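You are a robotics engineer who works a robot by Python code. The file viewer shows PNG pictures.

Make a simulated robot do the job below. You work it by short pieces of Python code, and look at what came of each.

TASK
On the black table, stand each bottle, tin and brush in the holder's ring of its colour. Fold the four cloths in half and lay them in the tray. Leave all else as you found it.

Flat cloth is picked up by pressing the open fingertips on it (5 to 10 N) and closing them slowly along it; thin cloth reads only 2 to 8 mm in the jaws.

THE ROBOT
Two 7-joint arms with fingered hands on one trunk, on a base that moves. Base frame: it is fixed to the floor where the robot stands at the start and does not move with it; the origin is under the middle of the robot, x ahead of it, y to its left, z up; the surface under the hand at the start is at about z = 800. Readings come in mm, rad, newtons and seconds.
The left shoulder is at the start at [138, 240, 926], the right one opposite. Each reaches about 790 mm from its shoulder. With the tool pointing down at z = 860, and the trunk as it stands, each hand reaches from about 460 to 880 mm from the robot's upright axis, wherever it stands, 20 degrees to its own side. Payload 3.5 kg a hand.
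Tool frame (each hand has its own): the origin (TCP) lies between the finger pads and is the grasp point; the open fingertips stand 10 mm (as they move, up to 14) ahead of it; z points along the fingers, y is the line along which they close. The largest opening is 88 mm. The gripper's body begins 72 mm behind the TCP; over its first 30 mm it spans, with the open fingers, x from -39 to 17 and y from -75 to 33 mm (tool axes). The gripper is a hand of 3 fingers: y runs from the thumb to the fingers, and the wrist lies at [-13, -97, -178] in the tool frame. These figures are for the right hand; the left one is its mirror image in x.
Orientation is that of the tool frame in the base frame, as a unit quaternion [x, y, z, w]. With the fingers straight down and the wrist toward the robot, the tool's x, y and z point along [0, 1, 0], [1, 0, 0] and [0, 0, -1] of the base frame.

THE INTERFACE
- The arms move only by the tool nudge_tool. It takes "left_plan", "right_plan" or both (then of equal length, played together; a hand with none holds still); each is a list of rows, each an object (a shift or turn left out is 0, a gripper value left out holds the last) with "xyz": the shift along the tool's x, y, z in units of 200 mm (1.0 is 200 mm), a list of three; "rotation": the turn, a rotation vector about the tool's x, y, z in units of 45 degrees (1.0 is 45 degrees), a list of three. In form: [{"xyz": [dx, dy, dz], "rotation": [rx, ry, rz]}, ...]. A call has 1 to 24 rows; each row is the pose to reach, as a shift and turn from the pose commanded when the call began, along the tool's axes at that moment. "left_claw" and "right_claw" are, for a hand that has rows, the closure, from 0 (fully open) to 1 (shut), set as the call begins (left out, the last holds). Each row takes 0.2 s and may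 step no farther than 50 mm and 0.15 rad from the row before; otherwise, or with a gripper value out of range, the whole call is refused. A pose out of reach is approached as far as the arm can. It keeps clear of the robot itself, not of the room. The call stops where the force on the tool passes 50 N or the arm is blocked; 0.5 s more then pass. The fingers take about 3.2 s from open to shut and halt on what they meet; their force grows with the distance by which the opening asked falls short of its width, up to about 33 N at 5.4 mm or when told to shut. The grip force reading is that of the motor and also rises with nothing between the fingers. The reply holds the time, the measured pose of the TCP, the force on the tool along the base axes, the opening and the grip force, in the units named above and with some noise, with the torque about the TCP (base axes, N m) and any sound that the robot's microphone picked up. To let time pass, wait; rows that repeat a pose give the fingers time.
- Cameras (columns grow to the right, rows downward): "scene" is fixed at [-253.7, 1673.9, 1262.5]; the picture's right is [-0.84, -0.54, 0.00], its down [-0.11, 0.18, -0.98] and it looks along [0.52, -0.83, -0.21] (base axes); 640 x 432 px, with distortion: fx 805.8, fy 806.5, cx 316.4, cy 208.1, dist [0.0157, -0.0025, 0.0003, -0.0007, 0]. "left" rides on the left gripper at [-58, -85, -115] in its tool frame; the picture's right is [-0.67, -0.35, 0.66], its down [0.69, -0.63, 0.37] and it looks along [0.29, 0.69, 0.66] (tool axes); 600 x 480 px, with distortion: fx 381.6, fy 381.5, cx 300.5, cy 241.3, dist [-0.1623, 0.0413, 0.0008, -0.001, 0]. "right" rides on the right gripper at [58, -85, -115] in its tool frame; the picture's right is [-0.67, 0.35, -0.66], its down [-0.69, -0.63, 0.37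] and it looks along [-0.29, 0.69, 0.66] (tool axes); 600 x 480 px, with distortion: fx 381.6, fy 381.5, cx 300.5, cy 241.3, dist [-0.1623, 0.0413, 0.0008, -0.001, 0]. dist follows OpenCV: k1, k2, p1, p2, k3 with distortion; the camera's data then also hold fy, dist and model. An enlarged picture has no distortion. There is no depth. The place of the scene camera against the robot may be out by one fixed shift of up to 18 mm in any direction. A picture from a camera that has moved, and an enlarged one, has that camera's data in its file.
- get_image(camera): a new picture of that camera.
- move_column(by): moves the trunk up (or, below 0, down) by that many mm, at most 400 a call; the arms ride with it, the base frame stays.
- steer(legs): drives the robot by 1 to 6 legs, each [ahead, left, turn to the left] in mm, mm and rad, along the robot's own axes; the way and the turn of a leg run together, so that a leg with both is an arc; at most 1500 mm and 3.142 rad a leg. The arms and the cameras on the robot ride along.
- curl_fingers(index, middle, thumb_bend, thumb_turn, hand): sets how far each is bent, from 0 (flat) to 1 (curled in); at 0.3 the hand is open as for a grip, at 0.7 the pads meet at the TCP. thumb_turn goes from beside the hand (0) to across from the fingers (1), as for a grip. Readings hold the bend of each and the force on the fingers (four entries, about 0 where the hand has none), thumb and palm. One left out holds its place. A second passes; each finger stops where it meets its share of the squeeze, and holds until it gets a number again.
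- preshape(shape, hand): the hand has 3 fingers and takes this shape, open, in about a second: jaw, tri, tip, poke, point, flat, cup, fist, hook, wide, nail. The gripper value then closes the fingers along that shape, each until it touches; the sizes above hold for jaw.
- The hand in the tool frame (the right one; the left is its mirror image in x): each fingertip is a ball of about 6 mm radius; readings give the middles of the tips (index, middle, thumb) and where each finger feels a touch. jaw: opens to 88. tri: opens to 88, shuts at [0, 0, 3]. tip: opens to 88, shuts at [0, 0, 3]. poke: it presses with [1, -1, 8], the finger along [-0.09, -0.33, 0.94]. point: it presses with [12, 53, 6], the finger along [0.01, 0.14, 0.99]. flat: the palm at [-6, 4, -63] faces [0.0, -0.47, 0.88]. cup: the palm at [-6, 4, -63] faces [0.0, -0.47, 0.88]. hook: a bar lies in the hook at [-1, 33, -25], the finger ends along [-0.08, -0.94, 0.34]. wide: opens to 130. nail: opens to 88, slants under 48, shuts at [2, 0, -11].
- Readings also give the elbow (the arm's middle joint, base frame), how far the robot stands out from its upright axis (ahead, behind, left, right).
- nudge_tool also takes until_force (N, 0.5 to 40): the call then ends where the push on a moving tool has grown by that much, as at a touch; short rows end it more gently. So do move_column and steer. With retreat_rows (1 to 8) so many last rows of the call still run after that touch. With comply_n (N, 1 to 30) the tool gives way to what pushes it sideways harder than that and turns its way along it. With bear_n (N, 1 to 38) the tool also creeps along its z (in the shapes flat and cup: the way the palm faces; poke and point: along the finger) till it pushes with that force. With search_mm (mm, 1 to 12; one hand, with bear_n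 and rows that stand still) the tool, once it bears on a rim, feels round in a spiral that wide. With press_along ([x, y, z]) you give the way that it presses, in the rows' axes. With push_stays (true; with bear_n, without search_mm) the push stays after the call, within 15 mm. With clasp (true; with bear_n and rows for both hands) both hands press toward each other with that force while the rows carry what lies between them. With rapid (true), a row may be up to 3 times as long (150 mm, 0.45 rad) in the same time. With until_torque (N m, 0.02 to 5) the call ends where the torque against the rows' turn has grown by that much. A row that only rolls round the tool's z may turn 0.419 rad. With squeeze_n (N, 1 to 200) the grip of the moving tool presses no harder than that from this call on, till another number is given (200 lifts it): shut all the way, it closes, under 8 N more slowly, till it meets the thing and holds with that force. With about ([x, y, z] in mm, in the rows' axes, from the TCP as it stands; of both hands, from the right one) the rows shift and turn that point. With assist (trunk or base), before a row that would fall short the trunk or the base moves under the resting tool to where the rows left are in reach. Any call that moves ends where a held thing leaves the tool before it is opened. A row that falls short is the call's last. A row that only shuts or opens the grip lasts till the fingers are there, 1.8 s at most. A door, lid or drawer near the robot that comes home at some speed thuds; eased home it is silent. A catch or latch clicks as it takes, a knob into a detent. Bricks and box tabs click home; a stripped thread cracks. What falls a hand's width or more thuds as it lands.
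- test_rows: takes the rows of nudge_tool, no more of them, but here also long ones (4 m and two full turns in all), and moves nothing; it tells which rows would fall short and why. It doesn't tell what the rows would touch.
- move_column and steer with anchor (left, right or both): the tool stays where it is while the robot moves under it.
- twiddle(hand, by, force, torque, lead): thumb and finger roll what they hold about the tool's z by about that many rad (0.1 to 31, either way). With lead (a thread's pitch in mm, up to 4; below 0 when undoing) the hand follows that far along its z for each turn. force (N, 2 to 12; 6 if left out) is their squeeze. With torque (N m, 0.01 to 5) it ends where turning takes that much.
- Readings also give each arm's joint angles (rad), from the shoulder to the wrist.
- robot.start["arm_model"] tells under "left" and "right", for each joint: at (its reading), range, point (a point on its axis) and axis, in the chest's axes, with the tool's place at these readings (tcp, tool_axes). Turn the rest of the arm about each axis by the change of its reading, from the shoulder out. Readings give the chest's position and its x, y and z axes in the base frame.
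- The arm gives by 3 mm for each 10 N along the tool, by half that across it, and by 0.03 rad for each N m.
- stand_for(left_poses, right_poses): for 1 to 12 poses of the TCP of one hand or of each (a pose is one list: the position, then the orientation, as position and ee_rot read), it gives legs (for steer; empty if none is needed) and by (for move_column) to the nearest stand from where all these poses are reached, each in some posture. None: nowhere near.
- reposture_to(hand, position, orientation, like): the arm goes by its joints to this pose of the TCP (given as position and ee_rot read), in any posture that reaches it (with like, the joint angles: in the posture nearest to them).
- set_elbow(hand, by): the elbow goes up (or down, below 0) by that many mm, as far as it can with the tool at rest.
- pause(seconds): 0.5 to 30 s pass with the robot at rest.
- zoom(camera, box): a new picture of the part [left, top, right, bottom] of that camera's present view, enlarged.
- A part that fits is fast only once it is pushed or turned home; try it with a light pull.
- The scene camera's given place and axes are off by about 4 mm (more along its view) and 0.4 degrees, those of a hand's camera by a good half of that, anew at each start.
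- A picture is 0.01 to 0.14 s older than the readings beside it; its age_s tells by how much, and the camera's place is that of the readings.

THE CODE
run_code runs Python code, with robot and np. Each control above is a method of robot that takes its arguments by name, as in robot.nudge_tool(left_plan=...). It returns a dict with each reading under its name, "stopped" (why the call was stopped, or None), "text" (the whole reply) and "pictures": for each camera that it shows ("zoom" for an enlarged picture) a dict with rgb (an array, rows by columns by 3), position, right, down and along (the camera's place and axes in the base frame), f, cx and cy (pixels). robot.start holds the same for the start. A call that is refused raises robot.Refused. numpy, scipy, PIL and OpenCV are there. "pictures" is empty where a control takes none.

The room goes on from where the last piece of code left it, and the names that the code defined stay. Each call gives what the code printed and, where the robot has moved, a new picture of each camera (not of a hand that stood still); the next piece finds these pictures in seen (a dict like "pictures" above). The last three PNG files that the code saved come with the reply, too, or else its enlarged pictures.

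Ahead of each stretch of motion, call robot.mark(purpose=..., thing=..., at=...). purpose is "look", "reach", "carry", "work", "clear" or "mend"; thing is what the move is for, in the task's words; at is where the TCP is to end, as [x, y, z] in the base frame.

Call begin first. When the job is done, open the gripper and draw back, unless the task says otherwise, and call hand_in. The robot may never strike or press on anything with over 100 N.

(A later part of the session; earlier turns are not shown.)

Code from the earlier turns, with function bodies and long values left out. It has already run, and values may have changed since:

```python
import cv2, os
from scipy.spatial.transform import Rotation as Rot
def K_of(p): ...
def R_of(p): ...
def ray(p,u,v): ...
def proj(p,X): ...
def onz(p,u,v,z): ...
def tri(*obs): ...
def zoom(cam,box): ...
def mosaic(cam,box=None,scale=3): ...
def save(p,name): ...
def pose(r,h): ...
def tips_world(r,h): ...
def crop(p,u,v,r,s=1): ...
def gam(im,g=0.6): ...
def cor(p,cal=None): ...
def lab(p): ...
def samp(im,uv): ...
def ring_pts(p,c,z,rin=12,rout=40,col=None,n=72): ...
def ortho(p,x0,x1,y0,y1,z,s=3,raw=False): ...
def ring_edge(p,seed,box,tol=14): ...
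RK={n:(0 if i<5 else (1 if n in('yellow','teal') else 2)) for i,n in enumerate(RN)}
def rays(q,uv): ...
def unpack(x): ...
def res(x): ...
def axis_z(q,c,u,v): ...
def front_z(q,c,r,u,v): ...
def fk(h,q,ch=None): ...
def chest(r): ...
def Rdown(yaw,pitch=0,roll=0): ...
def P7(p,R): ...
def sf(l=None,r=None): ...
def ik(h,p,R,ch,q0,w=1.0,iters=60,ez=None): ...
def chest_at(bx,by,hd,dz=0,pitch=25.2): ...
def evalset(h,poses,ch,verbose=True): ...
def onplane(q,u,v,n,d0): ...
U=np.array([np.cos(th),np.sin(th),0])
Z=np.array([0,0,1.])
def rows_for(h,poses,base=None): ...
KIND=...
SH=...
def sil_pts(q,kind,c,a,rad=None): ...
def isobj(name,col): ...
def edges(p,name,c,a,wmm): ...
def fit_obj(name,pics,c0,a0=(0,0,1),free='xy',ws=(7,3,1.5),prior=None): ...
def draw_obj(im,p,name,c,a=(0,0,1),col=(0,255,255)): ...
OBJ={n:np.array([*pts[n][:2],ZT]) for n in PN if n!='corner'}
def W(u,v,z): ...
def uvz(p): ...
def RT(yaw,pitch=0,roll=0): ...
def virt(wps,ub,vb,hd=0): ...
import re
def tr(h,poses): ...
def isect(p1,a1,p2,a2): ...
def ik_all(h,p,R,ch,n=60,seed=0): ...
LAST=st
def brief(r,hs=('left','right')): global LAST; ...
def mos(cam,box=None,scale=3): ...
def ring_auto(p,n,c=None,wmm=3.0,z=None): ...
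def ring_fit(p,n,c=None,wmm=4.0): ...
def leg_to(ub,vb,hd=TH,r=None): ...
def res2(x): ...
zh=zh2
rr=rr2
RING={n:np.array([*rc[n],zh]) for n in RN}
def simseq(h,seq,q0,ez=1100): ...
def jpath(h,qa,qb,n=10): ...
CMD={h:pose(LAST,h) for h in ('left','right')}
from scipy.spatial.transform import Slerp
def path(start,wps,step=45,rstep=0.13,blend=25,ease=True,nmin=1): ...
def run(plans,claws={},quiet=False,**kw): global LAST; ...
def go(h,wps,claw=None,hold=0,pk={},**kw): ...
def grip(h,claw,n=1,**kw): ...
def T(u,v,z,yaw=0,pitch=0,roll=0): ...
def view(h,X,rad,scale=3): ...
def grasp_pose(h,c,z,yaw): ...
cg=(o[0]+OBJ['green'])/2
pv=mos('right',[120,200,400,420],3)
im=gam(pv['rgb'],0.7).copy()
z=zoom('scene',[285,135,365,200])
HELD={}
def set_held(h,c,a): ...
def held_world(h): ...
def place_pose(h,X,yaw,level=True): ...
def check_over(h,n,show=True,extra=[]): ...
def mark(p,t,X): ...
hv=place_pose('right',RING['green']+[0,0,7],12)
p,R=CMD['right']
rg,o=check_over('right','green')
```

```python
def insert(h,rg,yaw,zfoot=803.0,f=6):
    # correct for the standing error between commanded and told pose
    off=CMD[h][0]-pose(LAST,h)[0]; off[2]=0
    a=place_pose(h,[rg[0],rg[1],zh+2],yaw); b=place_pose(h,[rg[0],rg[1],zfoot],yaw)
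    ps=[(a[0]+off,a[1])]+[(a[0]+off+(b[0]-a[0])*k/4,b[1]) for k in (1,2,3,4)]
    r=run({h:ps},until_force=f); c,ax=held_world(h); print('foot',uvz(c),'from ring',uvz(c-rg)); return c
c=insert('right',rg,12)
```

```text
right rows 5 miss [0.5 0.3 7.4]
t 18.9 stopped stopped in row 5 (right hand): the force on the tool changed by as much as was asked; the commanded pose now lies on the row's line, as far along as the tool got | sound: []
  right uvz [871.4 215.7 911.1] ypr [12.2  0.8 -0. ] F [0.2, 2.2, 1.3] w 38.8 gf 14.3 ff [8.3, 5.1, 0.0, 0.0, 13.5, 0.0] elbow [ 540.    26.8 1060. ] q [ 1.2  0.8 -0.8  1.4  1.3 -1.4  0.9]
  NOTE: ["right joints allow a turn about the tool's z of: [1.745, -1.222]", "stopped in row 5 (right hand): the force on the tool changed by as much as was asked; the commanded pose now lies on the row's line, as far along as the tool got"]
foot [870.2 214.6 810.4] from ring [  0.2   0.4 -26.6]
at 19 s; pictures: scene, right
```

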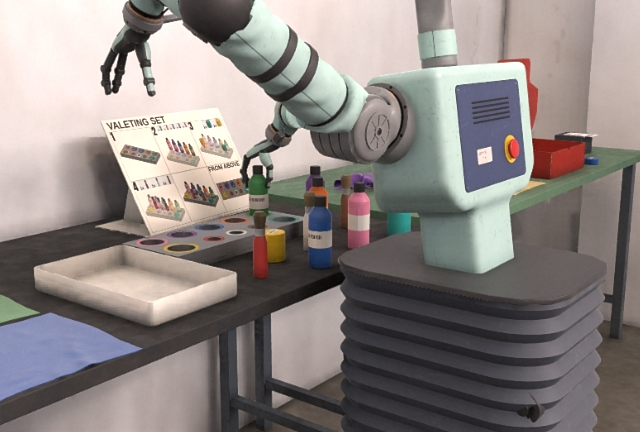

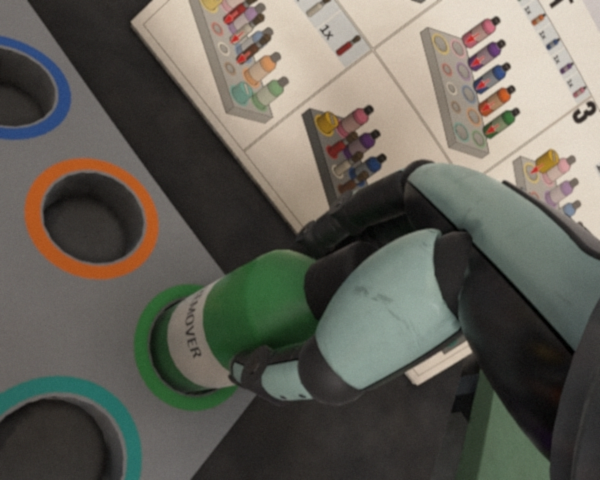

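```python
pv=view('right',RING['orange'],40); im=gam(pv['rgb'],0.5).copy(); t=np.linspace(0,2*np.pi,90); q=cor(pv)
for z,colr in [(805,(255,0,0)),(810,(0,255,255))]:
    for u,v in proj(q,[*RING['orange'][:2],z]+25.5*np.c_[np.cos(t),np.sin(t),0*t]): cv2.circle(im,(int(u),int(v)),1,colr,-1)
save(cv2.resize(im,None,fx=1.5,fy=1.5),'a.png')
```

```text
at 19 s; pictures: a.png
```

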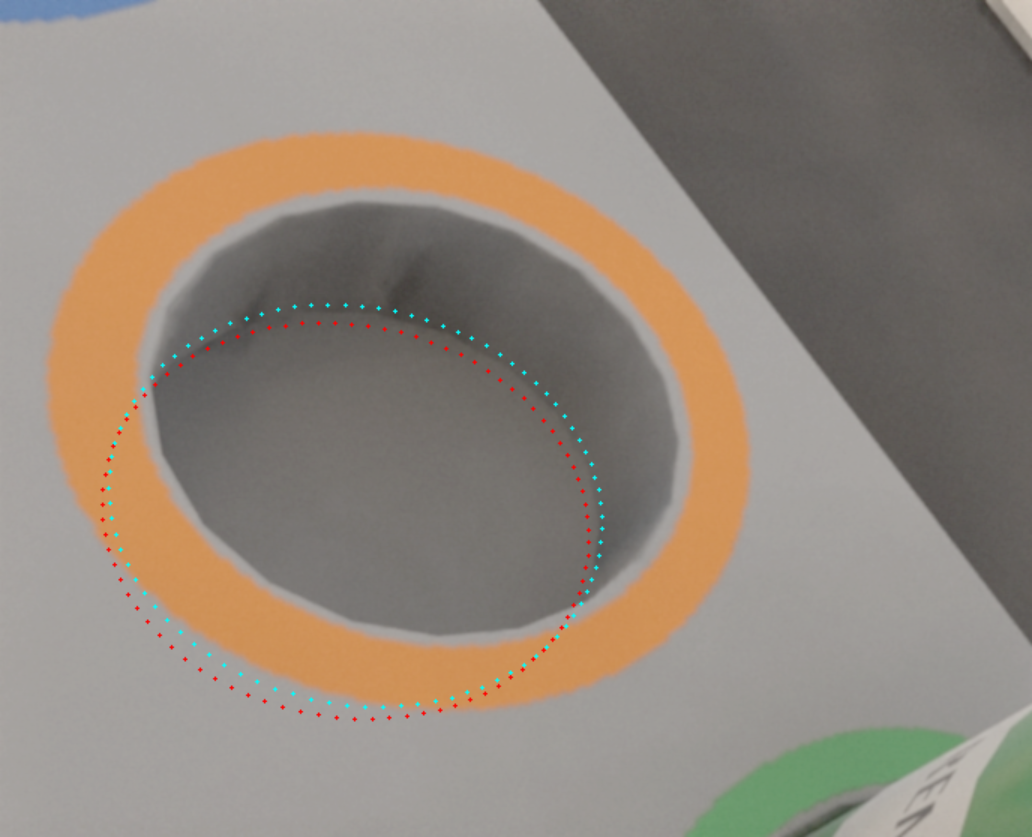

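```python
_run=run
def release(h,thing,claw=0.15,up=70):
    p,R=CMD[h]; mark('clear',thing,p+[0,0,up]); grip(h,claw,n=1,quiet=True); print('opened',LAST[h+'_gripper_width'],LAST[h+'_finger forces'])
def look_obj(h,n,tol=3):
    pv=view(h,OBJ[n]+[0,0,SH[KIND[n]]['h']*0.3],55); o=fit_obj(n,[pv],OBJ[n]); d=o[0]-OBJ[n]; print(n,'seen-known',uvz(d),o[2:])
    im=pv['rgb'].copy(); draw_obj(im,pv,n,o[0]); save(im,'b.png')
    assert np.linalg.norm(d)<tol
    OBJ[n]=OBJ[n]+0.6*d
def take(h,n,z,yaw,sq=14,claw=None):
    g=grasp_pose(h,OBJ[n],z,yaw); go(h,[g],claw=claw,pk=dict(step=35),quiet=True); grip(h,1,n=2,squeeze_n=sq)
    pv=view(h,OBJ[n]+[0,0,25],50); o=fit_obj(n,[pv],OBJ[n],prior=[5,5,0.01,3,3]); print('in hand: moved',uvz(o[0]-OBJ[n]),'tilt%',uvz(o[1])[:2]*100,o[2:],LAST.get(h+'_touch')); set_held(h,o[0],o[1])
release('right','green bottle')
g=grasp_pose('right',OBJ['orange'],903,25); mark('reach','orange bottle',g[0])
p,R=CMD['right']
go('right',[(np.r_[p[:2],1000],R),(g[0]+[0,0,92],g[1]),(g[0]+[0,0,62],g[1])],pk=dict(blend=[25,25]))
look_obj('right','orange')
take('right','orange',903,25)
```

```text
NOTE: ["right joints allow a turn about the tool's z of: [1.745, -1.222]"]
opened 76.6 [0.0, 0.0, 0.1, 0.0, 0.0, 0.1]
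   right rows 8 miss [-0.5  0.9 -0.7]
t 22.4 stopped None | sound: []
  right uvz [685.5 218.6 964.3] ypr [24.6  0.1  0.1] F [0.1, 1.3, 1.5] w 76.2 gf 0.1 ff [0.0, 0.1, 0.1, 0.0, 0.0, 0.1] elbow [ 451.5  -75.3 1099. ] q [ 1.   1.3 -0.7  2.2  1.5 -1.5  1.2]
  NOTE: ["right joints allow a turn about the tool's z of: [1.222, -1.92]"]
orange seen-known [-0.1 -0.   0. ] ([54], 0.07216815174769811)
  NOTE: ["right joints allow a turn about the tool's z of: [1.047, -2.443]"]
   right rows 2 miss [-0.5  0.4 -0.2]
t 26.4 stopped None | sound: []
  right uvz [685.5 218.1 902.8] ypr [24.6  0.1  0.1] F [0.9, 1.0, 1.3] w 38.6 gf 10.4 ff [7.7, 3.8, 0.1, 0.1, 11.6, 0.1] elbow [ 441.2  -72.3 1062. ] q [ 0.8  1.2 -0.7  2.2  1.3 -1.4  1.1]
  NOTE: ["right joints allow a turn about the tool's z of: [1.047, -2.443]"]
in hand: moved [-1.  -0.6 -0. ] tilt% [ 0.8 -0.2] ([46], 0.09497961695672608) [[4.1, 20.4, 3.5], [-7.9, 21.3, 3.3], [-0.2, -23.8, 3.0]]
at 26 s; pictures: scene, right, b.png
```

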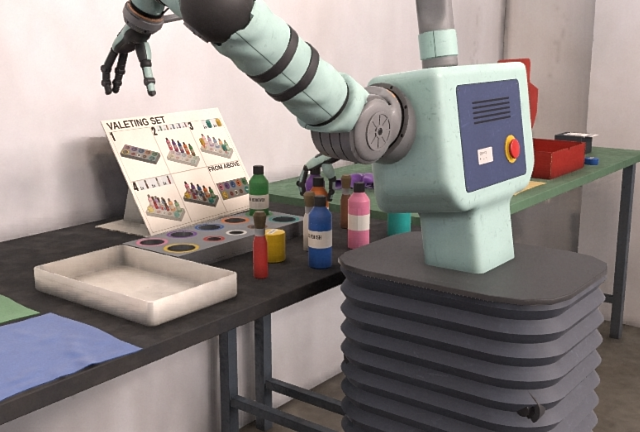

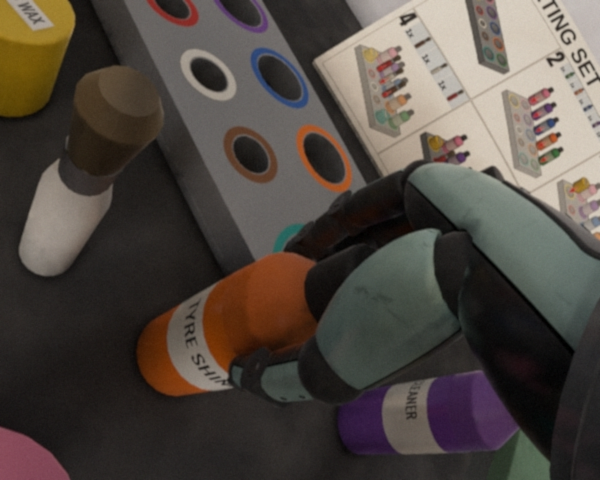

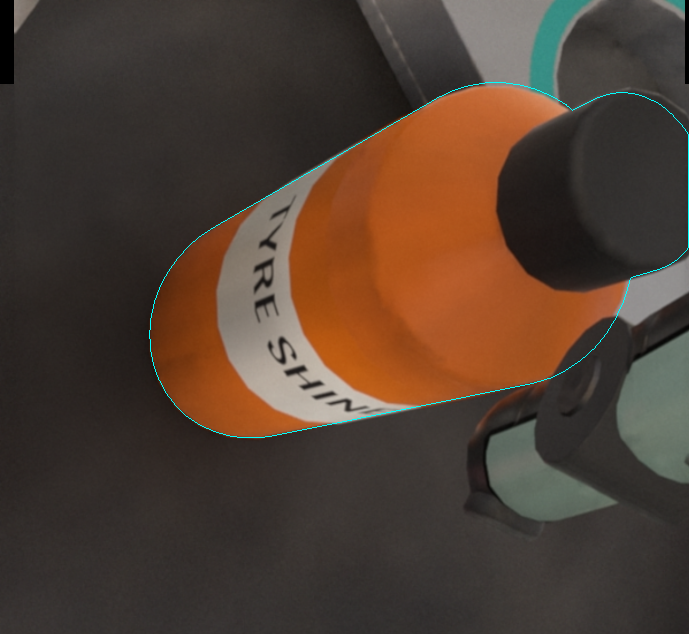

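```python
def run(plans,claws={},quiet=False,**kw):
    N=max(len(v) for v in plans.values()); a=dict(kw)
    for h,ps in plans.items():
        ps=list(ps)+[ps[-1]]*(N-len(ps)); a[h+'_plan']=rows_for(h,ps)
        if claws.get(h) is not None: a[h+'_claw']=float(claws[h])
    r=robot.nudge_tool(**a)
    for h,ps in plans.items():
        m=pose(r,h); err=np.linalg.norm(m[0]-ps[-1][0])
        CMD[h]=m if (r['stopped'] or kw.get('bear_n') or err>6) else ps[-1]
        if not quiet or err>4: print('  ',h,'rows',N,'miss',uvz(m[0]-ps[-1][0]))
    global LAST; LAST=r
    if not quiet or r['stopped']: brief(r,tuple(plans))
    extra=[l for l in r['text'].split('\n') if not re.match(r'^(t|left_[\w ]+|right_[\w ]+|trunk travel left \(down, up\)|robot x, y, heading|stands out|chest position|chest axes):',l) and 'joints allow a turn' not in l and l!=r['stopped']]
    if extra: print('  NOTE:',extra)
    return r
def put(h,n,yaw,zfoot=805.5):
    rg,o=check_over(h,n); d=o[0]-rg
    assert np.linalg.norm(d[:2])<4 and o[2][0]>=20 and np.linalg.norm(rg-RING[n])<2.5
    c=insert(h,rg,yaw,zfoot); return c
hv=place_pose('right',RING['orange']+[0,0,7],25)
mark('carry','orange bottle',hv[0]-[0,0,36])
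p,R=CMD['right']
go('right',[(p+[0,0,64],R),(hv[0]+[0,0,20],hv[1]),hv],pk=dict(step=40,blend=[22,18]))
c=put('right','orange',25)
```

```text
right rows 9 miss [-0.2 -0.3 -0.5]
t 29.4 stopped None | sound: []
  right uvz [868.6 300.9 944.6] ypr [24.6 -0.1 -0.2] F [0.1, 1.6, -1.2] w 38.8 gf 13.8 ff [8.7, 4.5, 0.0, 0.1, 13.6, 0.0] elbow [ 564.    68.4 1072. ] q [ 1.3  0.7 -0.8  1.3  1.4 -1.4  0.8]
orange foot-expected [-0.6  2.4 -0. ] tilt% [ 0.6 -2.5] ([33], 0.07051521141454001) | ring seen-known [-0.  -0.2  0. ] 26 | foot-ring [-1.1  2.3  6.5]
   right rows 5 miss [ 0.1 -0.5  4.1]
t 31.7 stopped stopped in row 5 (right hand): the force on the tool changed by as much as was asked; the commanded pose now lies on the row's line, as far along as the tool got | sound: []
  right uvz [869.3 300.9 910.7] ypr [24.6  0.4 -1.6] F [2.0, 0.3, -0.1] w 38.8 gf 14.0 ff [8.9, 4.9, 0.0, 0.0, 13.9, 0.1] elbow [ 560.5   72.  1056. ] q [ 1.2  0.7 -0.8  1.3  1.3 -1.3  0.8]
foot [869.5 298.5 809.6] from ring [  0.   -0.3 -27.4]
at 32 s; pictures: scene, right, a.png
```

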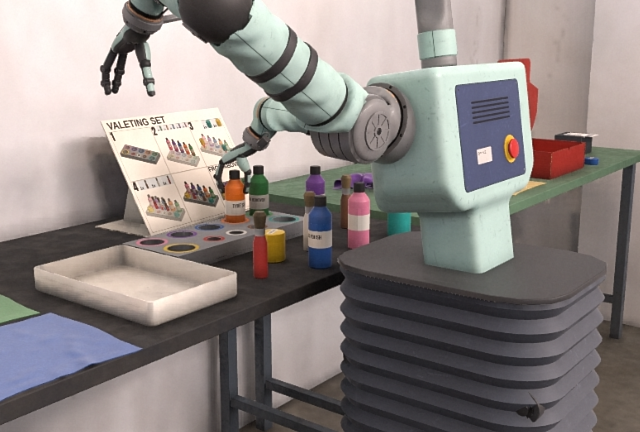

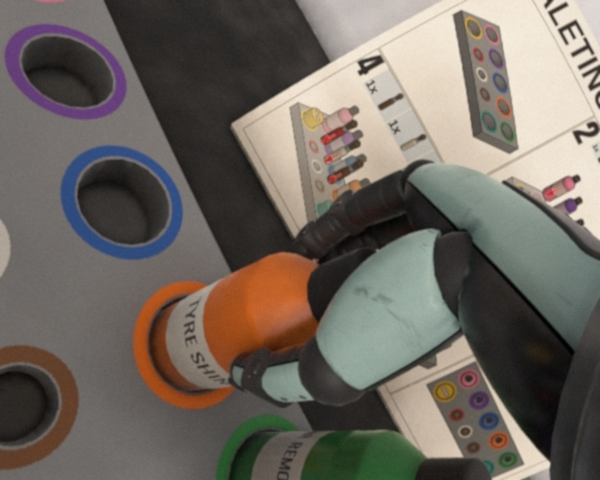

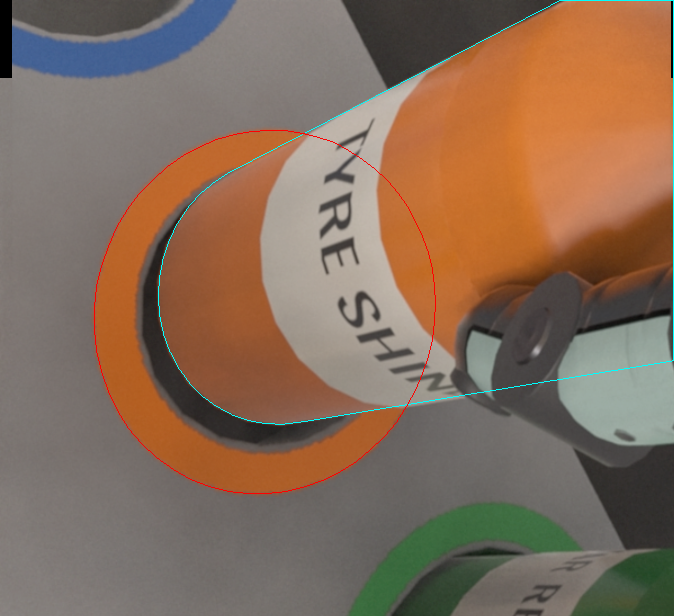

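```python
release('right','orange bottle')
g=grasp_pose('right',OBJ['purple'],903,40); mark('reach','purple bottle',g[0])
p,R=CMD['right']
wp=[(np.r_[p[:2],1002],R),(g[0]+[0,0,95],g[1]),(g[0]+[0,0,62],g[1])]
print(tr('right',wp+[g,T(788,96,975,40),T(790,340,975,40),T(869,469,965,40),T(869,469,905,40),T(869,469,995,40)]))
go('right',wp,pk=dict(blend=[25,25]))
look_obj('right','purple')
take('right','purple',903,40)
```

```text
opened 75.2 [0.0, 0.0, 0.1, 0.0, 0.0, 0.0]
every row is in reach
   right rows 9 miss [ 0.2 -0.7 -0.5]
t 35.4 stopped None | sound: []
  right uvz [787.2  95.9 964.5] ypr [40.1 -0.2  0.1] F [-0.3, 0.3, 0.8] w 75.2 gf 0.1 ff [0.1, 0.1, 0.0, 0.0, 0.0, 0.0] elbow [ 453.   -70.1 1082. ] q [ 0.9  1.2 -0.5  1.6  1.9 -1.4  0.1]
purple seen-known [ 0.2 -0.4  0. ] ([53], 0.05650258827152915)
   right rows 2 miss [ 0.4 -0.7 -1.1]
t 39.5 stopped None | sound: []
  right uvz [787.5  95.7 901.9] ypr [40.1 -0.1  0. ] F [-0.6, 0.7, 1.9] w 39.1 gf 9.7 ff [5.4, 4.1, 0.0, 0.0, 9.8, 0.1] elbow [ 446.4  -64.7 1050. ] q [ 0.8  1.1 -0.5  1.5  1.8 -1.3  0. ]
in hand: moved [-1.3 -1.  -0. ] tilt% [0.8 0.3] ([46], 0.1415637726542313) [[5.3, 20.8, 2.9], [-7.4, 20.6, 3.3], [-0.5, -25.2, 3.5]]
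at 40 s; pictures: scene, right, b.png
```

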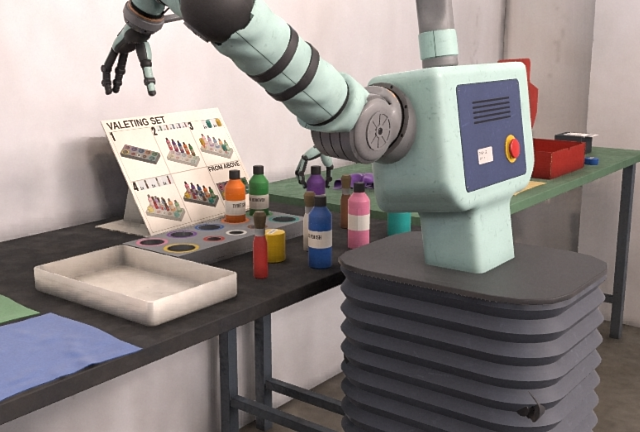

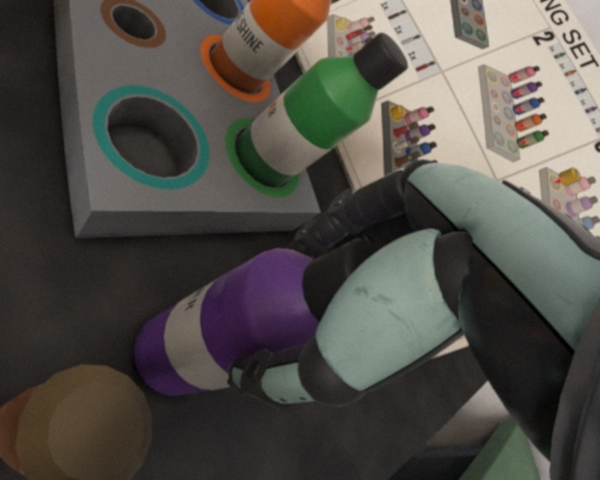

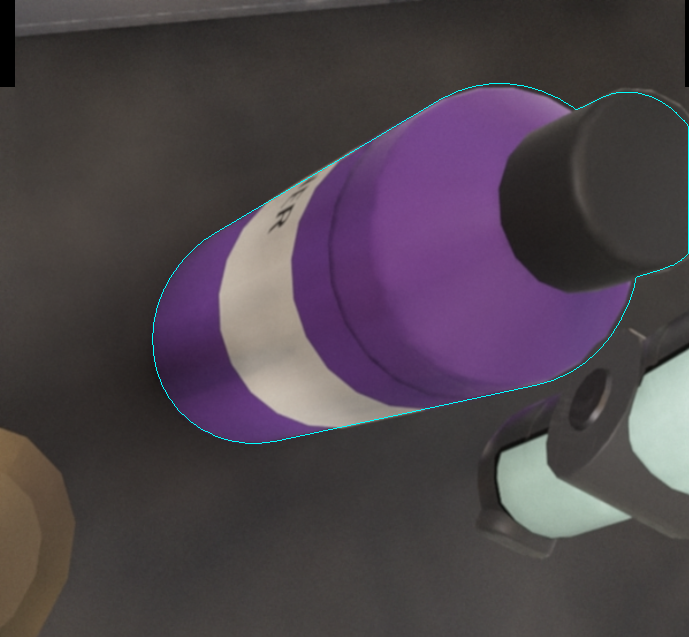

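```python
hv=place_pose('right',RING['purple']+[0,0,7],40)
mark('carry','purple bottle',hv[0]-[0,0,36])
p,R=CMD['right']
go('right',[(p+[0,0,72],R),T(788,335,975,40),(hv[0]+[0,0,20],hv[1]),hv],pk=dict(step=42,blend=[25,45,18]))
c=put('right','purple',40)
```

```text
right rows 13 miss [-0.9  0.  -0.5]
t 43.3 stopped None | sound: []
  right uvz [868.2 469.7 943.1] ypr [40.1 -0.4 -0.4] F [-0.8, 1.2, -1.5] w 38.6 gf 14.1 ff [8.1, 5.4, 0.0, 0.0, 13.6, 0.0] elbow [ 588.3  200.4 1087. ] q [ 1.5  0.3 -0.9  1.   1.4 -1.3  0.5]
purple foot-expected [-0.1 -0.2 -0.1] tilt% [-2.3  0.1] ([34], 0.10415871250912336) | ring seen-known [-0.3 -0.3  0. ] 27 | foot-ring [-0.5 -0.4  6.4]
   right rows 5 miss [-0.6  0.1  4.8]
t 45.6 stopped stopped in row 5 (right hand): the force on the tool changed by as much as was asked; the commanded pose now lies on the row's line, as far along as the tool got | sound: []
  right uvz [871.3 470.1 910. ] ypr [40.1  0.5  0.7] F [0.3, 1.0, 0.1] w 38.6 gf 14.2 ff [8.0, 5.3, 0.0, 0.0, 13.3, 0.1] elbow [ 585.1  212.1 1075. ] q [ 1.4  0.2 -0.9  0.9  1.4 -1.2  0.4]
foot [868.6 468.7 810.3] from ring [  0.1   0.1 -26.7]
at 46 s; pictures: scene, right, a.png
```

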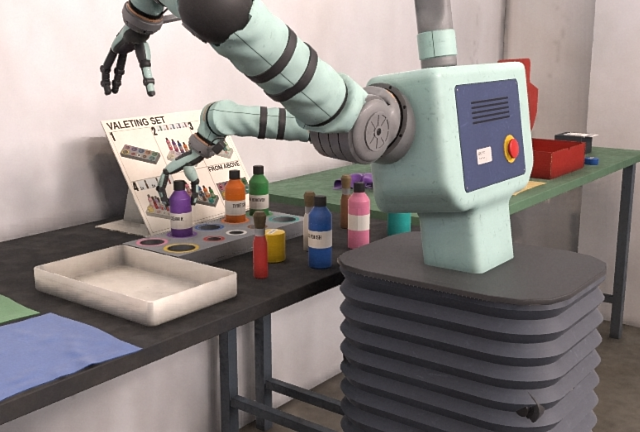

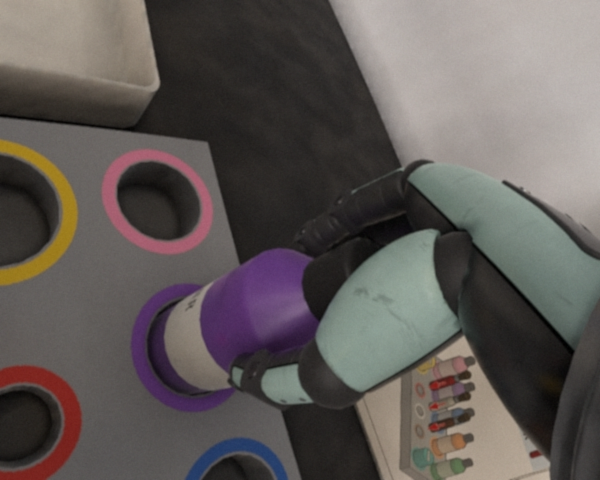

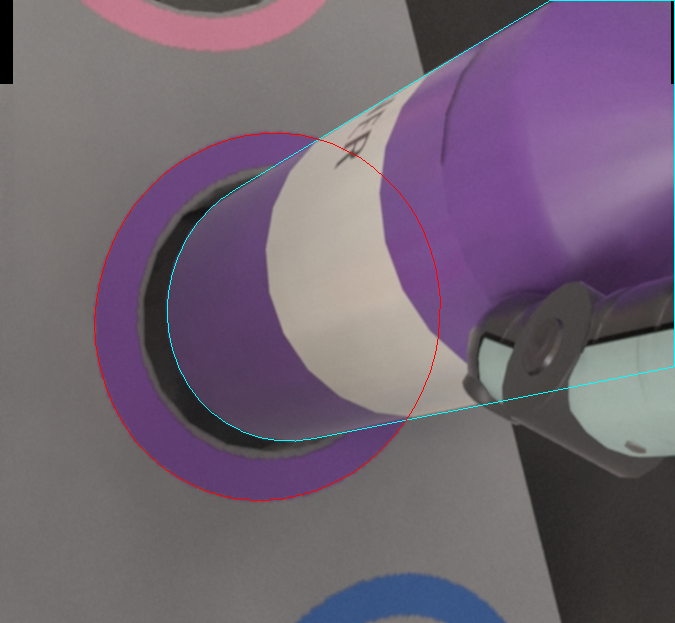

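```python
release('right','purple bottle',up=90)
p,R=CMD['right']
wp=[(np.r_[p[:2],1005],R),T(740,300,1015,40),T(640,10,1010,42)]
print(tr('right',wp+[T(559,66,940,45),T(559,66,848,45),T(559,66,900,45),T(786,219,900,50),T(786,219,853,50)]))
mark('clear','purple bottle',wp[-1][0])
go('right',wp,pk=dict(blend=[30,80]))
CMD['left']=pose(LAST,'left')
print(tr('left',[T(*w) for w in [(600,500,1050,-30),(550,383,975,-40),(550,383,900,-40),(550,383,985,-40),(869,384,965,-25),(869,384,905,-25),(869,384,1000,-25),(572,214,990,-60),(572,214,900,-60)]]))
ql,e,er,P=ik('left',W(555,390,1005),RT(-40),chest(LAST),[1.4,0.6,-1.1,2.4,1.5,-1.9,1.9],ez=1150); print(ql,e,uvz(P[3]))
jpath('left',LAST['left_joint angles'],ql)
```

```text
opened 74.5 [0.0, 0.1, 0.0, 0.0, 0.1, 0.0]
every row is in reach
   right rows 15 miss [-0.1 -0.6 -1. ]
t 51.2 stopped None | sound: []
  right uvz [ 639.9    9.4 1009. ] ypr [42.3  0.1 -0. ] F [0.7, 1.5, 0.5] w 74.3 gf 0.0 ff [0.0, 0.0, 0.0, 0.0, 0.1, 0.0] elbow [ 299.9 -127.3 1133. ] q [ 0.   1.5  0.3  1.9  2.3 -1.4 -0. ]
left hand would fall short: row 2, 3, 4, 5, 6, 7, 8, 9 (row 2: joint 2 at its end (1 is at the shoulder); short by 132.0 mm and 0.157 rad; another posture of the arm reaches the last pose; with assist the robot looks for a place from which the rows are in reach)
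[ 1.6  0.7 -1.1  2.4  1.6 -1.8  1.9] 6.15192511238046e-07 [ 581.7  732.  1150. ]
0.0 tcp [ 655.   756.9 1179.5] z [ 0. -0. -1.] elbow [ 305.5  899.6 1307.6] wrist [ 556.9  769.5 1356.8]
0.1 tcp [ 652.7  770.9 1151.6] z [-0.  -0.1 -1. ] elbow [ 306.8  922.3 1269.7] wrist [ 556.5  793.2 1328.9]
0.2 tcp [ 654.9  765.5 1119.9] z [-0.1 -0.2 -1. ] elbow [ 319.4  937.2 1230.6] wrist [ 562.8  800.  1297.5]
0.3 tcp [ 659.9  741.8 1089.3] z [-0.1 -0.2 -1. ] elbow [ 342.6  943.2 1193.5] wrist [ 573.9  789.3 1266.9]
0.4 tcp [ 664.8  702.5 1063.5] z [-0.1 -0.2 -1. ] elbow [ 374.5  939.5 1161.3] wrist [ 586.   762.  1240.8]
0.5 tcp [ 665.9  651.5 1044.1] z [-0.2 -0.3 -0.9] elbow [ 412.5  925.8 1136.5] wrist [ 595.   720.7 1221.3]
0.6 tcp [ 660.3  593.7 1031.4] z [-0.2 -0.2 -0.9] elbow [ 453.6  902.4 1120.9] wrist [ 596.4  669.1 1208.6]
0.7 tcp [ 645.8  534.1 1023.6] z [-0.2 -0.2 -1. ] elbow [ 494.2  870.  1115. ] wrist [ 587.   612.2 1201.5]
0.8 tcp [ 622.3  477.8 1018.4] z [-0.2 -0.1 -1. ] elbow [ 531.   829.8 1118.8] wrist [ 565.2  555.4 1197. ]
0.9 tcp [ 591.1  428.7 1013. ] z [-0.1 -0.1 -1. ] elbow [ 561.   783.1 1131.1] wrist [ 531.6  503.8 1191.8]
1.0 tcp [ 555.  390. 1005.] z [-0.  0. -1.] elbow [ 581.7  732.  1150. ] wrist [ 489.   462.  1182.9]
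at 51 s; pictures: scene, right
```

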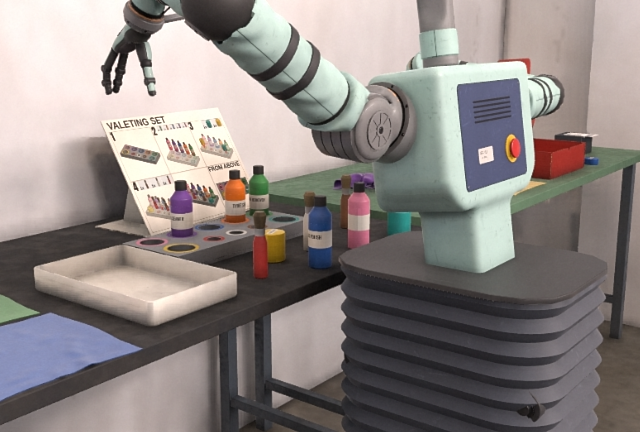

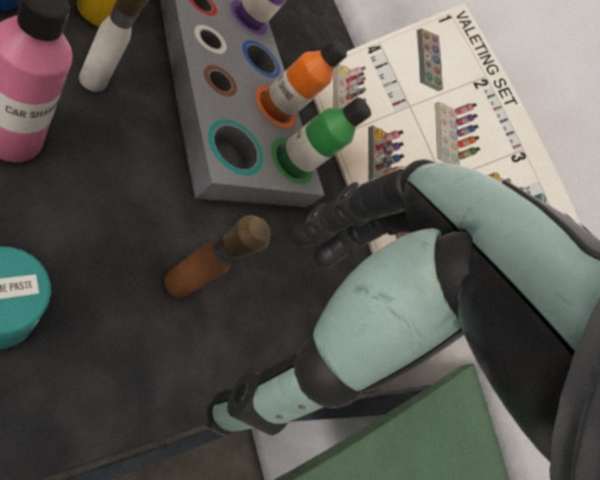

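```python
g=grasp_pose('left',OBJ['blue'],903,-40); mark('reach','blue bottle',g[0])
p7=P7(g[0]+[0,0,92],g[1])
ql,e,er,P=ik('left',np.array(p7[:3]),g[1],chest(LAST),ql,ez=1150)
r=robot.reposture_to(hand='left',position=p7[:3],orientation=p7[3:],like=[float(a) for a in ql]); brief(r,('left',))
CMD['left']=(np.array(p7[:3]),g[1])
print(tr('left',[T(*w) for w in [(550,383,900,-40),(550,383,985,-40),(869,384,965,-25),(869,384,905,-25),(869,384,1000,-25),(572,214,990,-60),(572,214,900,-60)]]))
look_obj('left','blue')
take('left','blue',903,-40,claw=0.15)
```

```text
t 54.3 stopped None | sound: []
  left uvz [550.2 381.8 995.2] ypr [-39.8   0.2   0.1] F [-0.6, -1.6, 0.7] w 87.8 gf 0.0 ff [0.0, 0.0, 0.0, 0.0, 0.0, 0.0] elbow [ 587.4  721.8 1163. ] q [ 1.6  0.7 -1.2  2.4  1.6 -1.8  1.9]
every row is in reach
blue seen-known [1.  0.1 0. ] ([51], 0.09390534280983968)
   left rows 2 miss [ 0.2  0.3 -0.3]
t 57.9 stopped None | sound: []
  left uvz [550.3 382.2 902.7] ypr [-39.8   0.2   0.1] F [-0.5, -2.2, 1.2] w 40.1 gf 14.3 ff [8.0, 4.7, 0.0, 0.0, 12.8, 0.1] elbow [ 580.   725.1 1084. ] q [ 1.4  0.6 -1.4  2.4  1.2 -1.7  1.9]
in hand: moved [ 2.7 -1.3 -0. ] tilt% [ 0.3 -0.2] ([46], 0.1251675862864745) [[-4.5, 25.2, 3.3], [9.4, 23.8, 3.6], [0.0, -21.3, 2.4]]
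at 58 s; pictures: scene, left, b.png
```

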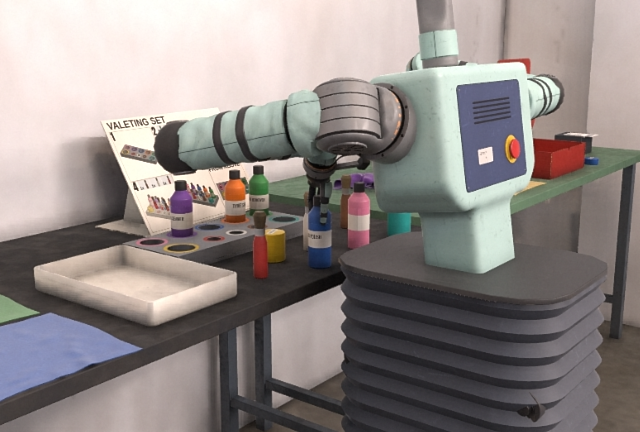

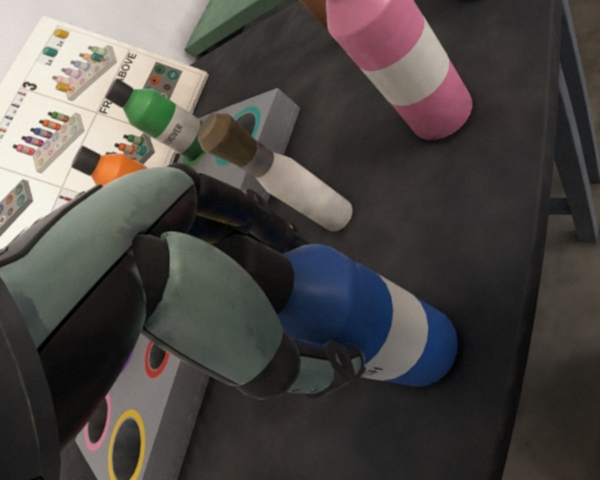

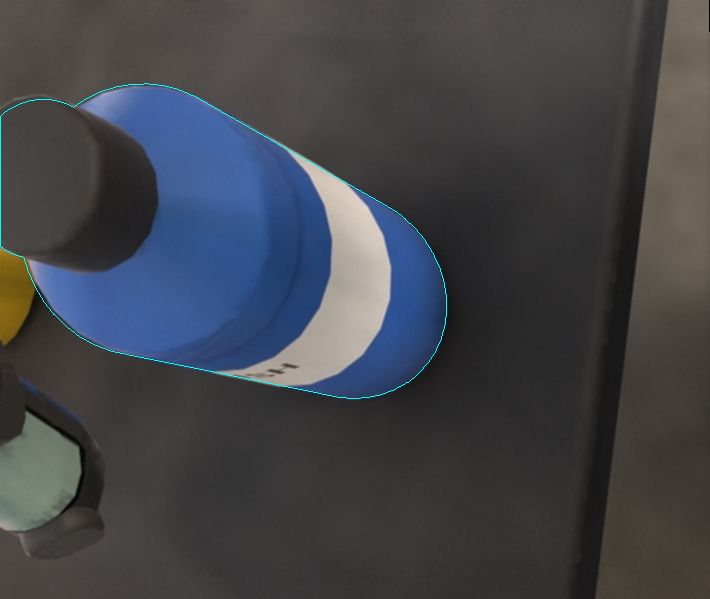

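```python
hv=place_pose('left',RING['blue']+[0,0,7],-25)
mark('carry','blue bottle',hv[0]-[0,0,36])
p,R=CMD['left']
go('left',[(p+[0,0,90],R),T(720,383,988,-31),(hv[0]+[0,0,22],hv[1]),hv],pk=dict(step=42,blend=[28,60,18]))
c=put('left','blue',-25)
```

```text
left rows 12 miss [ 0.6  0.4 -0.4]
t 60.8 stopped None | sound: []
  left uvz [866.2 384.5 944.2] ypr [-25.1   0.1   0.1] F [0.2, -2.2, -0.8] w 39.5 gf 14.6 ff [7.9, 4.4, 0.0, 0.1, 12.4, 0.0] elbow [ 592.8  656.  1108. ] q [ 1.5  0.4 -1.1  1.1  1.4 -1.3  1. ]
blue foot-expected [-0.9 -2.2  0. ] tilt% [0.3 2.2] ([28], 0.045741515781970124) | ring seen-known [ 1.2 -0.3  0. ] 27 | foot-ring [-1.7 -1.5  6.7]
   left rows 5 miss [ 0.8 -0.1  5.1]
t 63.1 stopped stopped in row 5 (left hand): the force on the tool changed by as much as was asked; the commanded pose now lies on the row's line, as far along as the tool got | sound: []
  left uvz [867.8 383.3 911.2] ypr [-25.1   0.5   1.5] F [-0.1, -1.9, 2.4] w 39.5 gf 14.1 ff [8.2, 4.9, 0.1, 0.0, 12.7, 0.0] elbow [ 590.6  647.7 1092. ] q [ 1.5  0.4 -1.1  1.1  1.3 -1.2  0.9]
foot [870.4 383.6 810.6] from ring [  0.1  -0.1 -26.4]
at 63 s; pictures: scene, left, a.png
```

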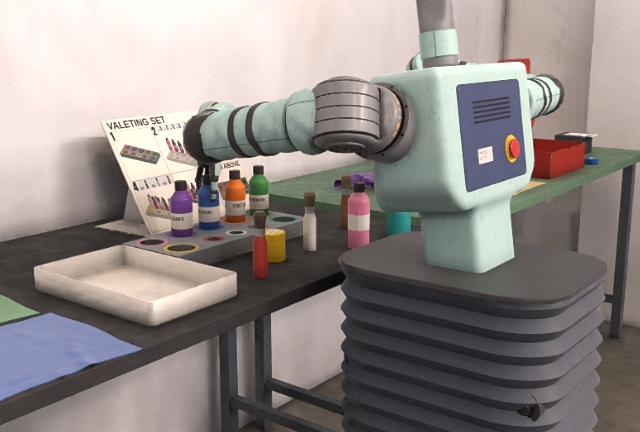

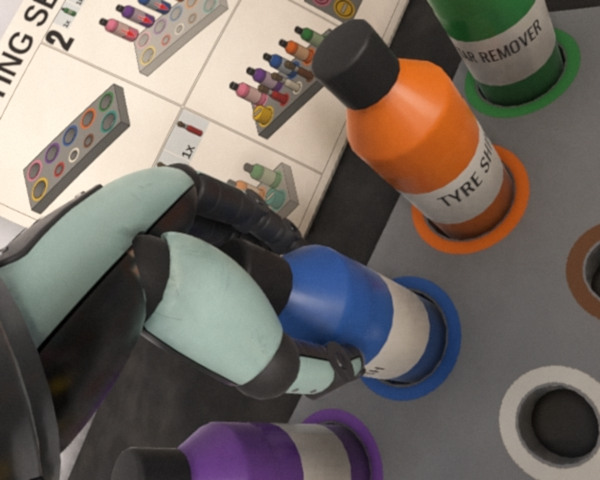

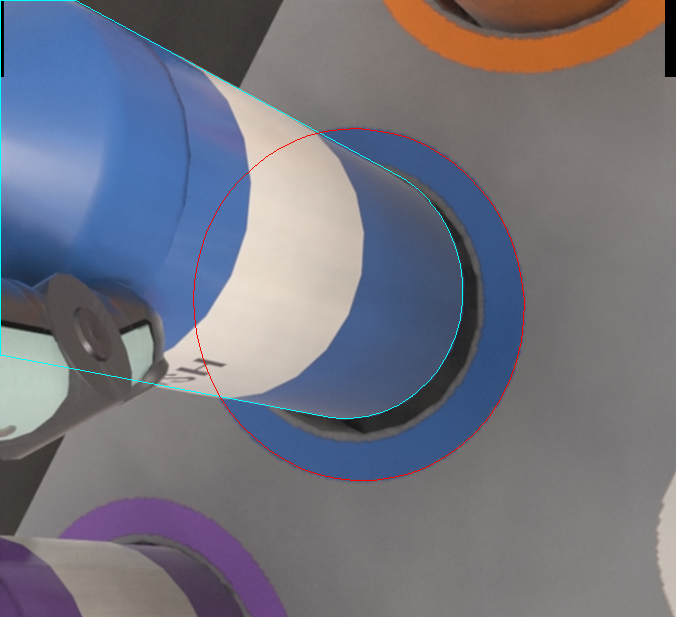

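```python
release('left','blue bottle',up=90)
g=grasp_pose('left',OBJ['pink'],903,-55); mark('reach','pink bottle',g[0])
p,R=CMD['left']
wp=[(np.r_[p[:2],1005],R),(g[0]+[0,0,97],g[1]),(g[0]+[0,0,62],g[1])]
t_=tr('left',wp+[g,T(572,214,985,-55),T(565,345,988,-45),T(775,505,985,-25),T(868,553,965,-15),T(868,553,905,-15)]); print(t_); assert 'every row' in t_
go('left',wp,pk=dict(blend=[25,25]))
look_obj('left','pink')
take('left','pink',903,-55)
```

```text
opened 75.4 [0.1, 0.0, 0.1, 0.0, 0.0, 0.0]
every row is in reach
   left rows 12 miss [-0.8  0.2  0. ]
t 67.2 stopped None | sound: []
  left uvz [570.8 213.6 965. ] ypr [-54.9   0.    0. ] F [0.3, -1.1, 1.8] w 75.4 gf 0.1 ff [0.1, 0.0, 0.1, 0.0, 0.1, 0.1] elbow [ 587.1  581.1 1119. ] q [ 1.6  0.2 -1.2  1.8  1.4 -1.5  1.4]
pink seen-known [ 1.1 -0.2  0. ] ([53], 0.11244947380516274)
   left rows 2 miss [-0.1  0.3 -0.3]
t 70.5 stopped None | sound: []
  left uvz [572.1 213.6 902.7] ypr [-54.9   0.1   0. ] F [0.4, -0.8, 1.4] w 40.3 gf 13.7 ff [7.9, 4.3, 0.0, 0.0, 12.3, 0.1] elbow [ 579.7  584.4 1078. ] q [ 1.5  0.2 -1.3  1.7  1.2 -1.5  1.4]
in hand: moved [ 0.7  0.6 -0. ] tilt% [ 0.1 -0.4] ([46], 0.1118159068703014) [[-4.8, 21.5, 2.8], [7.8, 21.2, 2.9], [0.5, -22.9, 1.9]]
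at 71 s; pictures: scene, left, b.png
```

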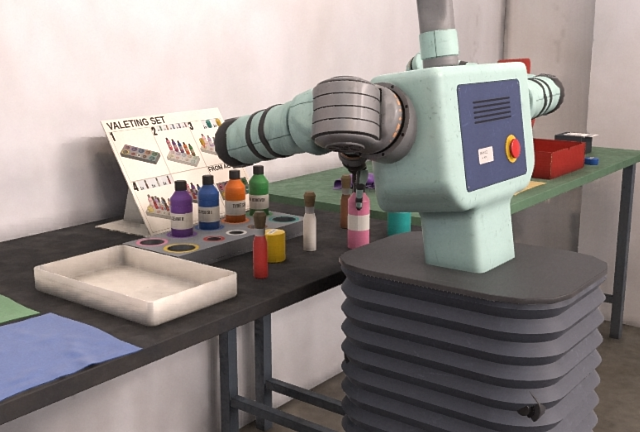

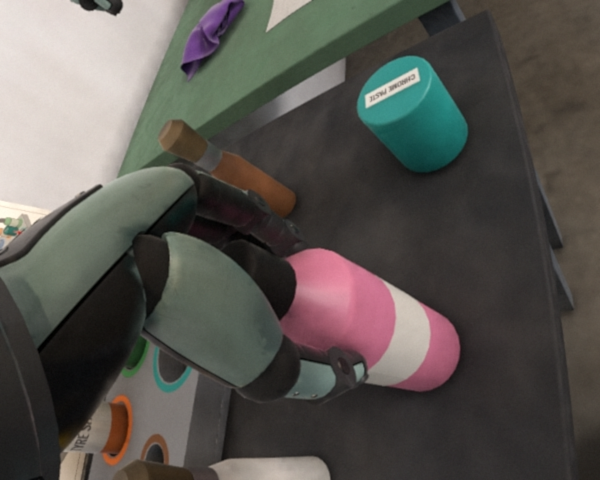

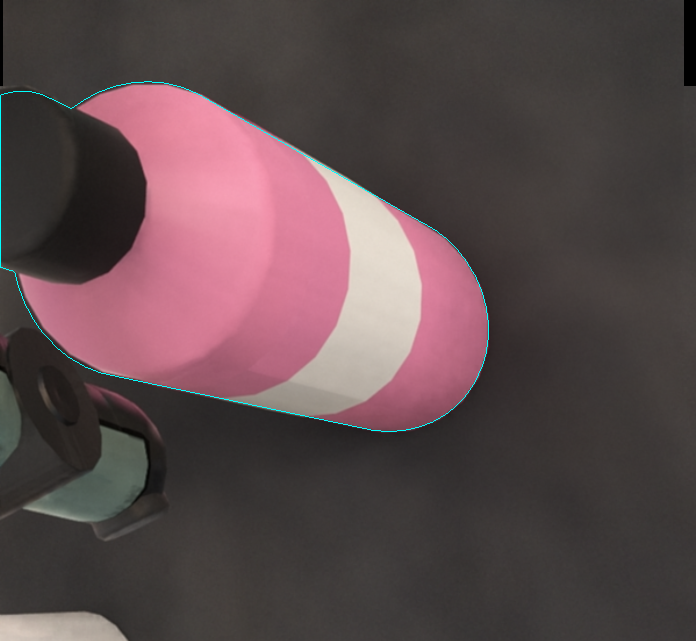

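```python
hv=place_pose('left',RING['pink']+U*1.0+[0,0,7],-15)
mark('carry','pink bottle',hv[0]-[0,0,36])
p,R=CMD['left']
go('left',[(p+[0,0,60],R),T(562,345,992,-45),T(775,510,988,-25),(hv[0]+[0,0,22],hv[1]),hv],pk=dict(step=42,blend=[28,45,50,18]))
c=put('left','pink',-15)
```

```text
left rows 15 miss [-0.7  0.3 -1.3]
t 74.1 stopped None | sound: []
  left uvz [867.8 552.4 943.3] ypr [-15.1  -0.1  -0.1] F [0.1, -0.7, -1.4] w 38.2 gf 14.2 ff [7.9, 4.8, 0.1, 0.0, 13.5, 0.0] elbow [ 561.2  783.5 1103. ] q [ 1.4  0.8 -1.   1.4  1.4 -1.3  1. ]
pink foot-expected [-0.5  2.9 -0. ] tilt% [-0.7 -3.1] ([35], 0.11430119159036772) | ring seen-known [ 1.  -0.3  0. ] 27 | foot-ring [-1.2  3.6  5.7]
   left rows 5 miss [-0.4  0.6  5.2]
t 76.4 stopped stopped in row 5 (left hand): the force on the tool changed by as much as was asked; the commanded pose now lies on the row's line, as far along as the tool got | sound: []
  left uvz [870.1 552.2 911.4] ypr [-15.2  -0.   -2. ] F [-0.3, -2.8, 0.5] w 38.8 gf 13.9 ff [9.3, 5.3, 0.0, 0.1, 14.0, 0.1] elbow [ 557.3  782.1 1084. ] q [ 1.3  0.8 -1.   1.4  1.3 -1.2  1. ]
foot [869.9 553.4 810.7] from ring [  0.4   0.1 -26.3]
at 76 s; pictures: scene, left, a.png
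```

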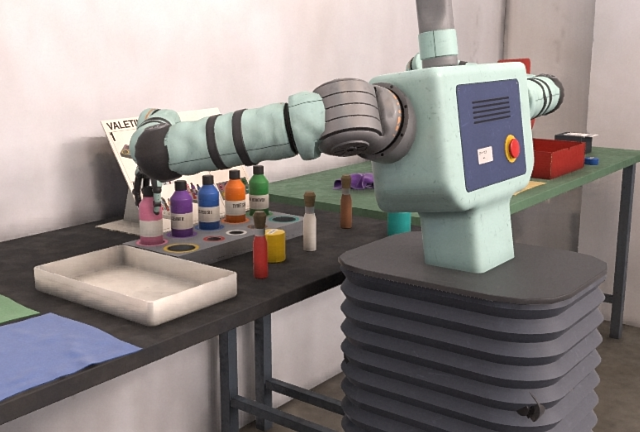

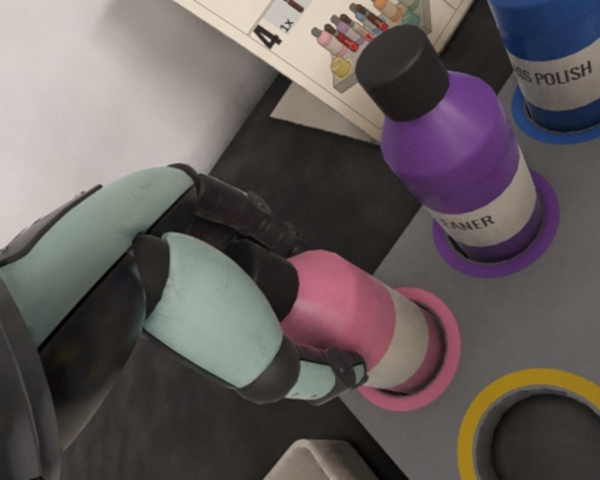

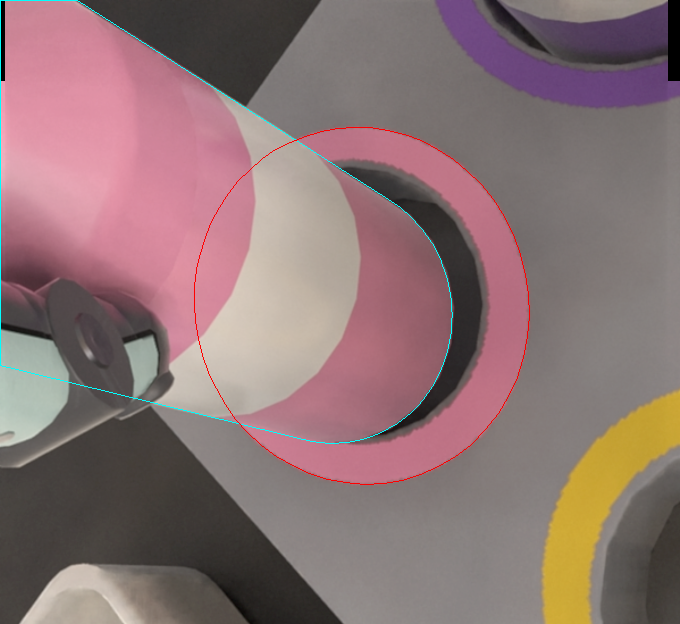

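```python
release('left','pink bottle',claw=0.1,up=90)
g=grasp_pose('left',OBJ['yellow'],849,-15); mark('reach','yellow tin',g[0])
p,R=CMD['left']
wp=[(np.r_[p[:2],1005],R),(g[0]+[0,0,130],g[1]),(g[0]+[0,0,50],g[1])]
t_=tr('left',wp+[g,T(658,407,910,-20),T(785,548,905,-60),T(785,548,850,-60),T(785,548,980,-60)]); print(t_); assert 'every row' in t_
go('left',wp,pk=dict(blend=[25,40]))
look_obj('left','yellow')
take('left','yellow',849,-15)
```

```text
opened 79.0 [0.0, 0.0, 0.1, 0.0, 0.0, 0.0]
every row is in reach
   left rows 11 miss [-0.2 -1.2 -0.5]
t 80.4 stopped None | sound: []
  left uvz [657.3 405.4 898.5] ypr [-14.8   0.2  -0. ] F [0.1, -1.6, 1.3] w 79.2 gf 0.0 ff [0.1, 0.0, 0.1, 0.0, 0.0, 0.0] elbow [ 579.5  730.  1092. ] q [ 1.4  0.6 -1.3  2.1  1.3 -1.8  2.1]
yellow seen-known [ 0.7 -0.5 -0. ] ([70], 0.018465970967300325)
   left rows 2 miss [ 0.2 -1.2 -0.8]
t 83.3 stopped None | sound: []
  left uvz [658.1 405.1 848.2] ypr [-14.8   0.2  -0. ] F [-0.8, -1.4, 1.5] w 46.2 gf 14.3 ff [8.4, 4.6, 0.0, 0.0, 13.1, 0.0] elbow [ 570.6  729.2 1058. ] q [ 1.3  0.6 -1.4  2.   1.1 -1.7  2. ]
in hand: moved [-0.3  0.3  0. ] tilt% [0.4 0.1] ([46], 0.00493724141100395) [[-4.2, 25.1, 3.3], [8.7, 24.9, 2.1], [-0.1, -27.5, 2.3]]
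at 83 s; pictures: scene, left, b.png
```

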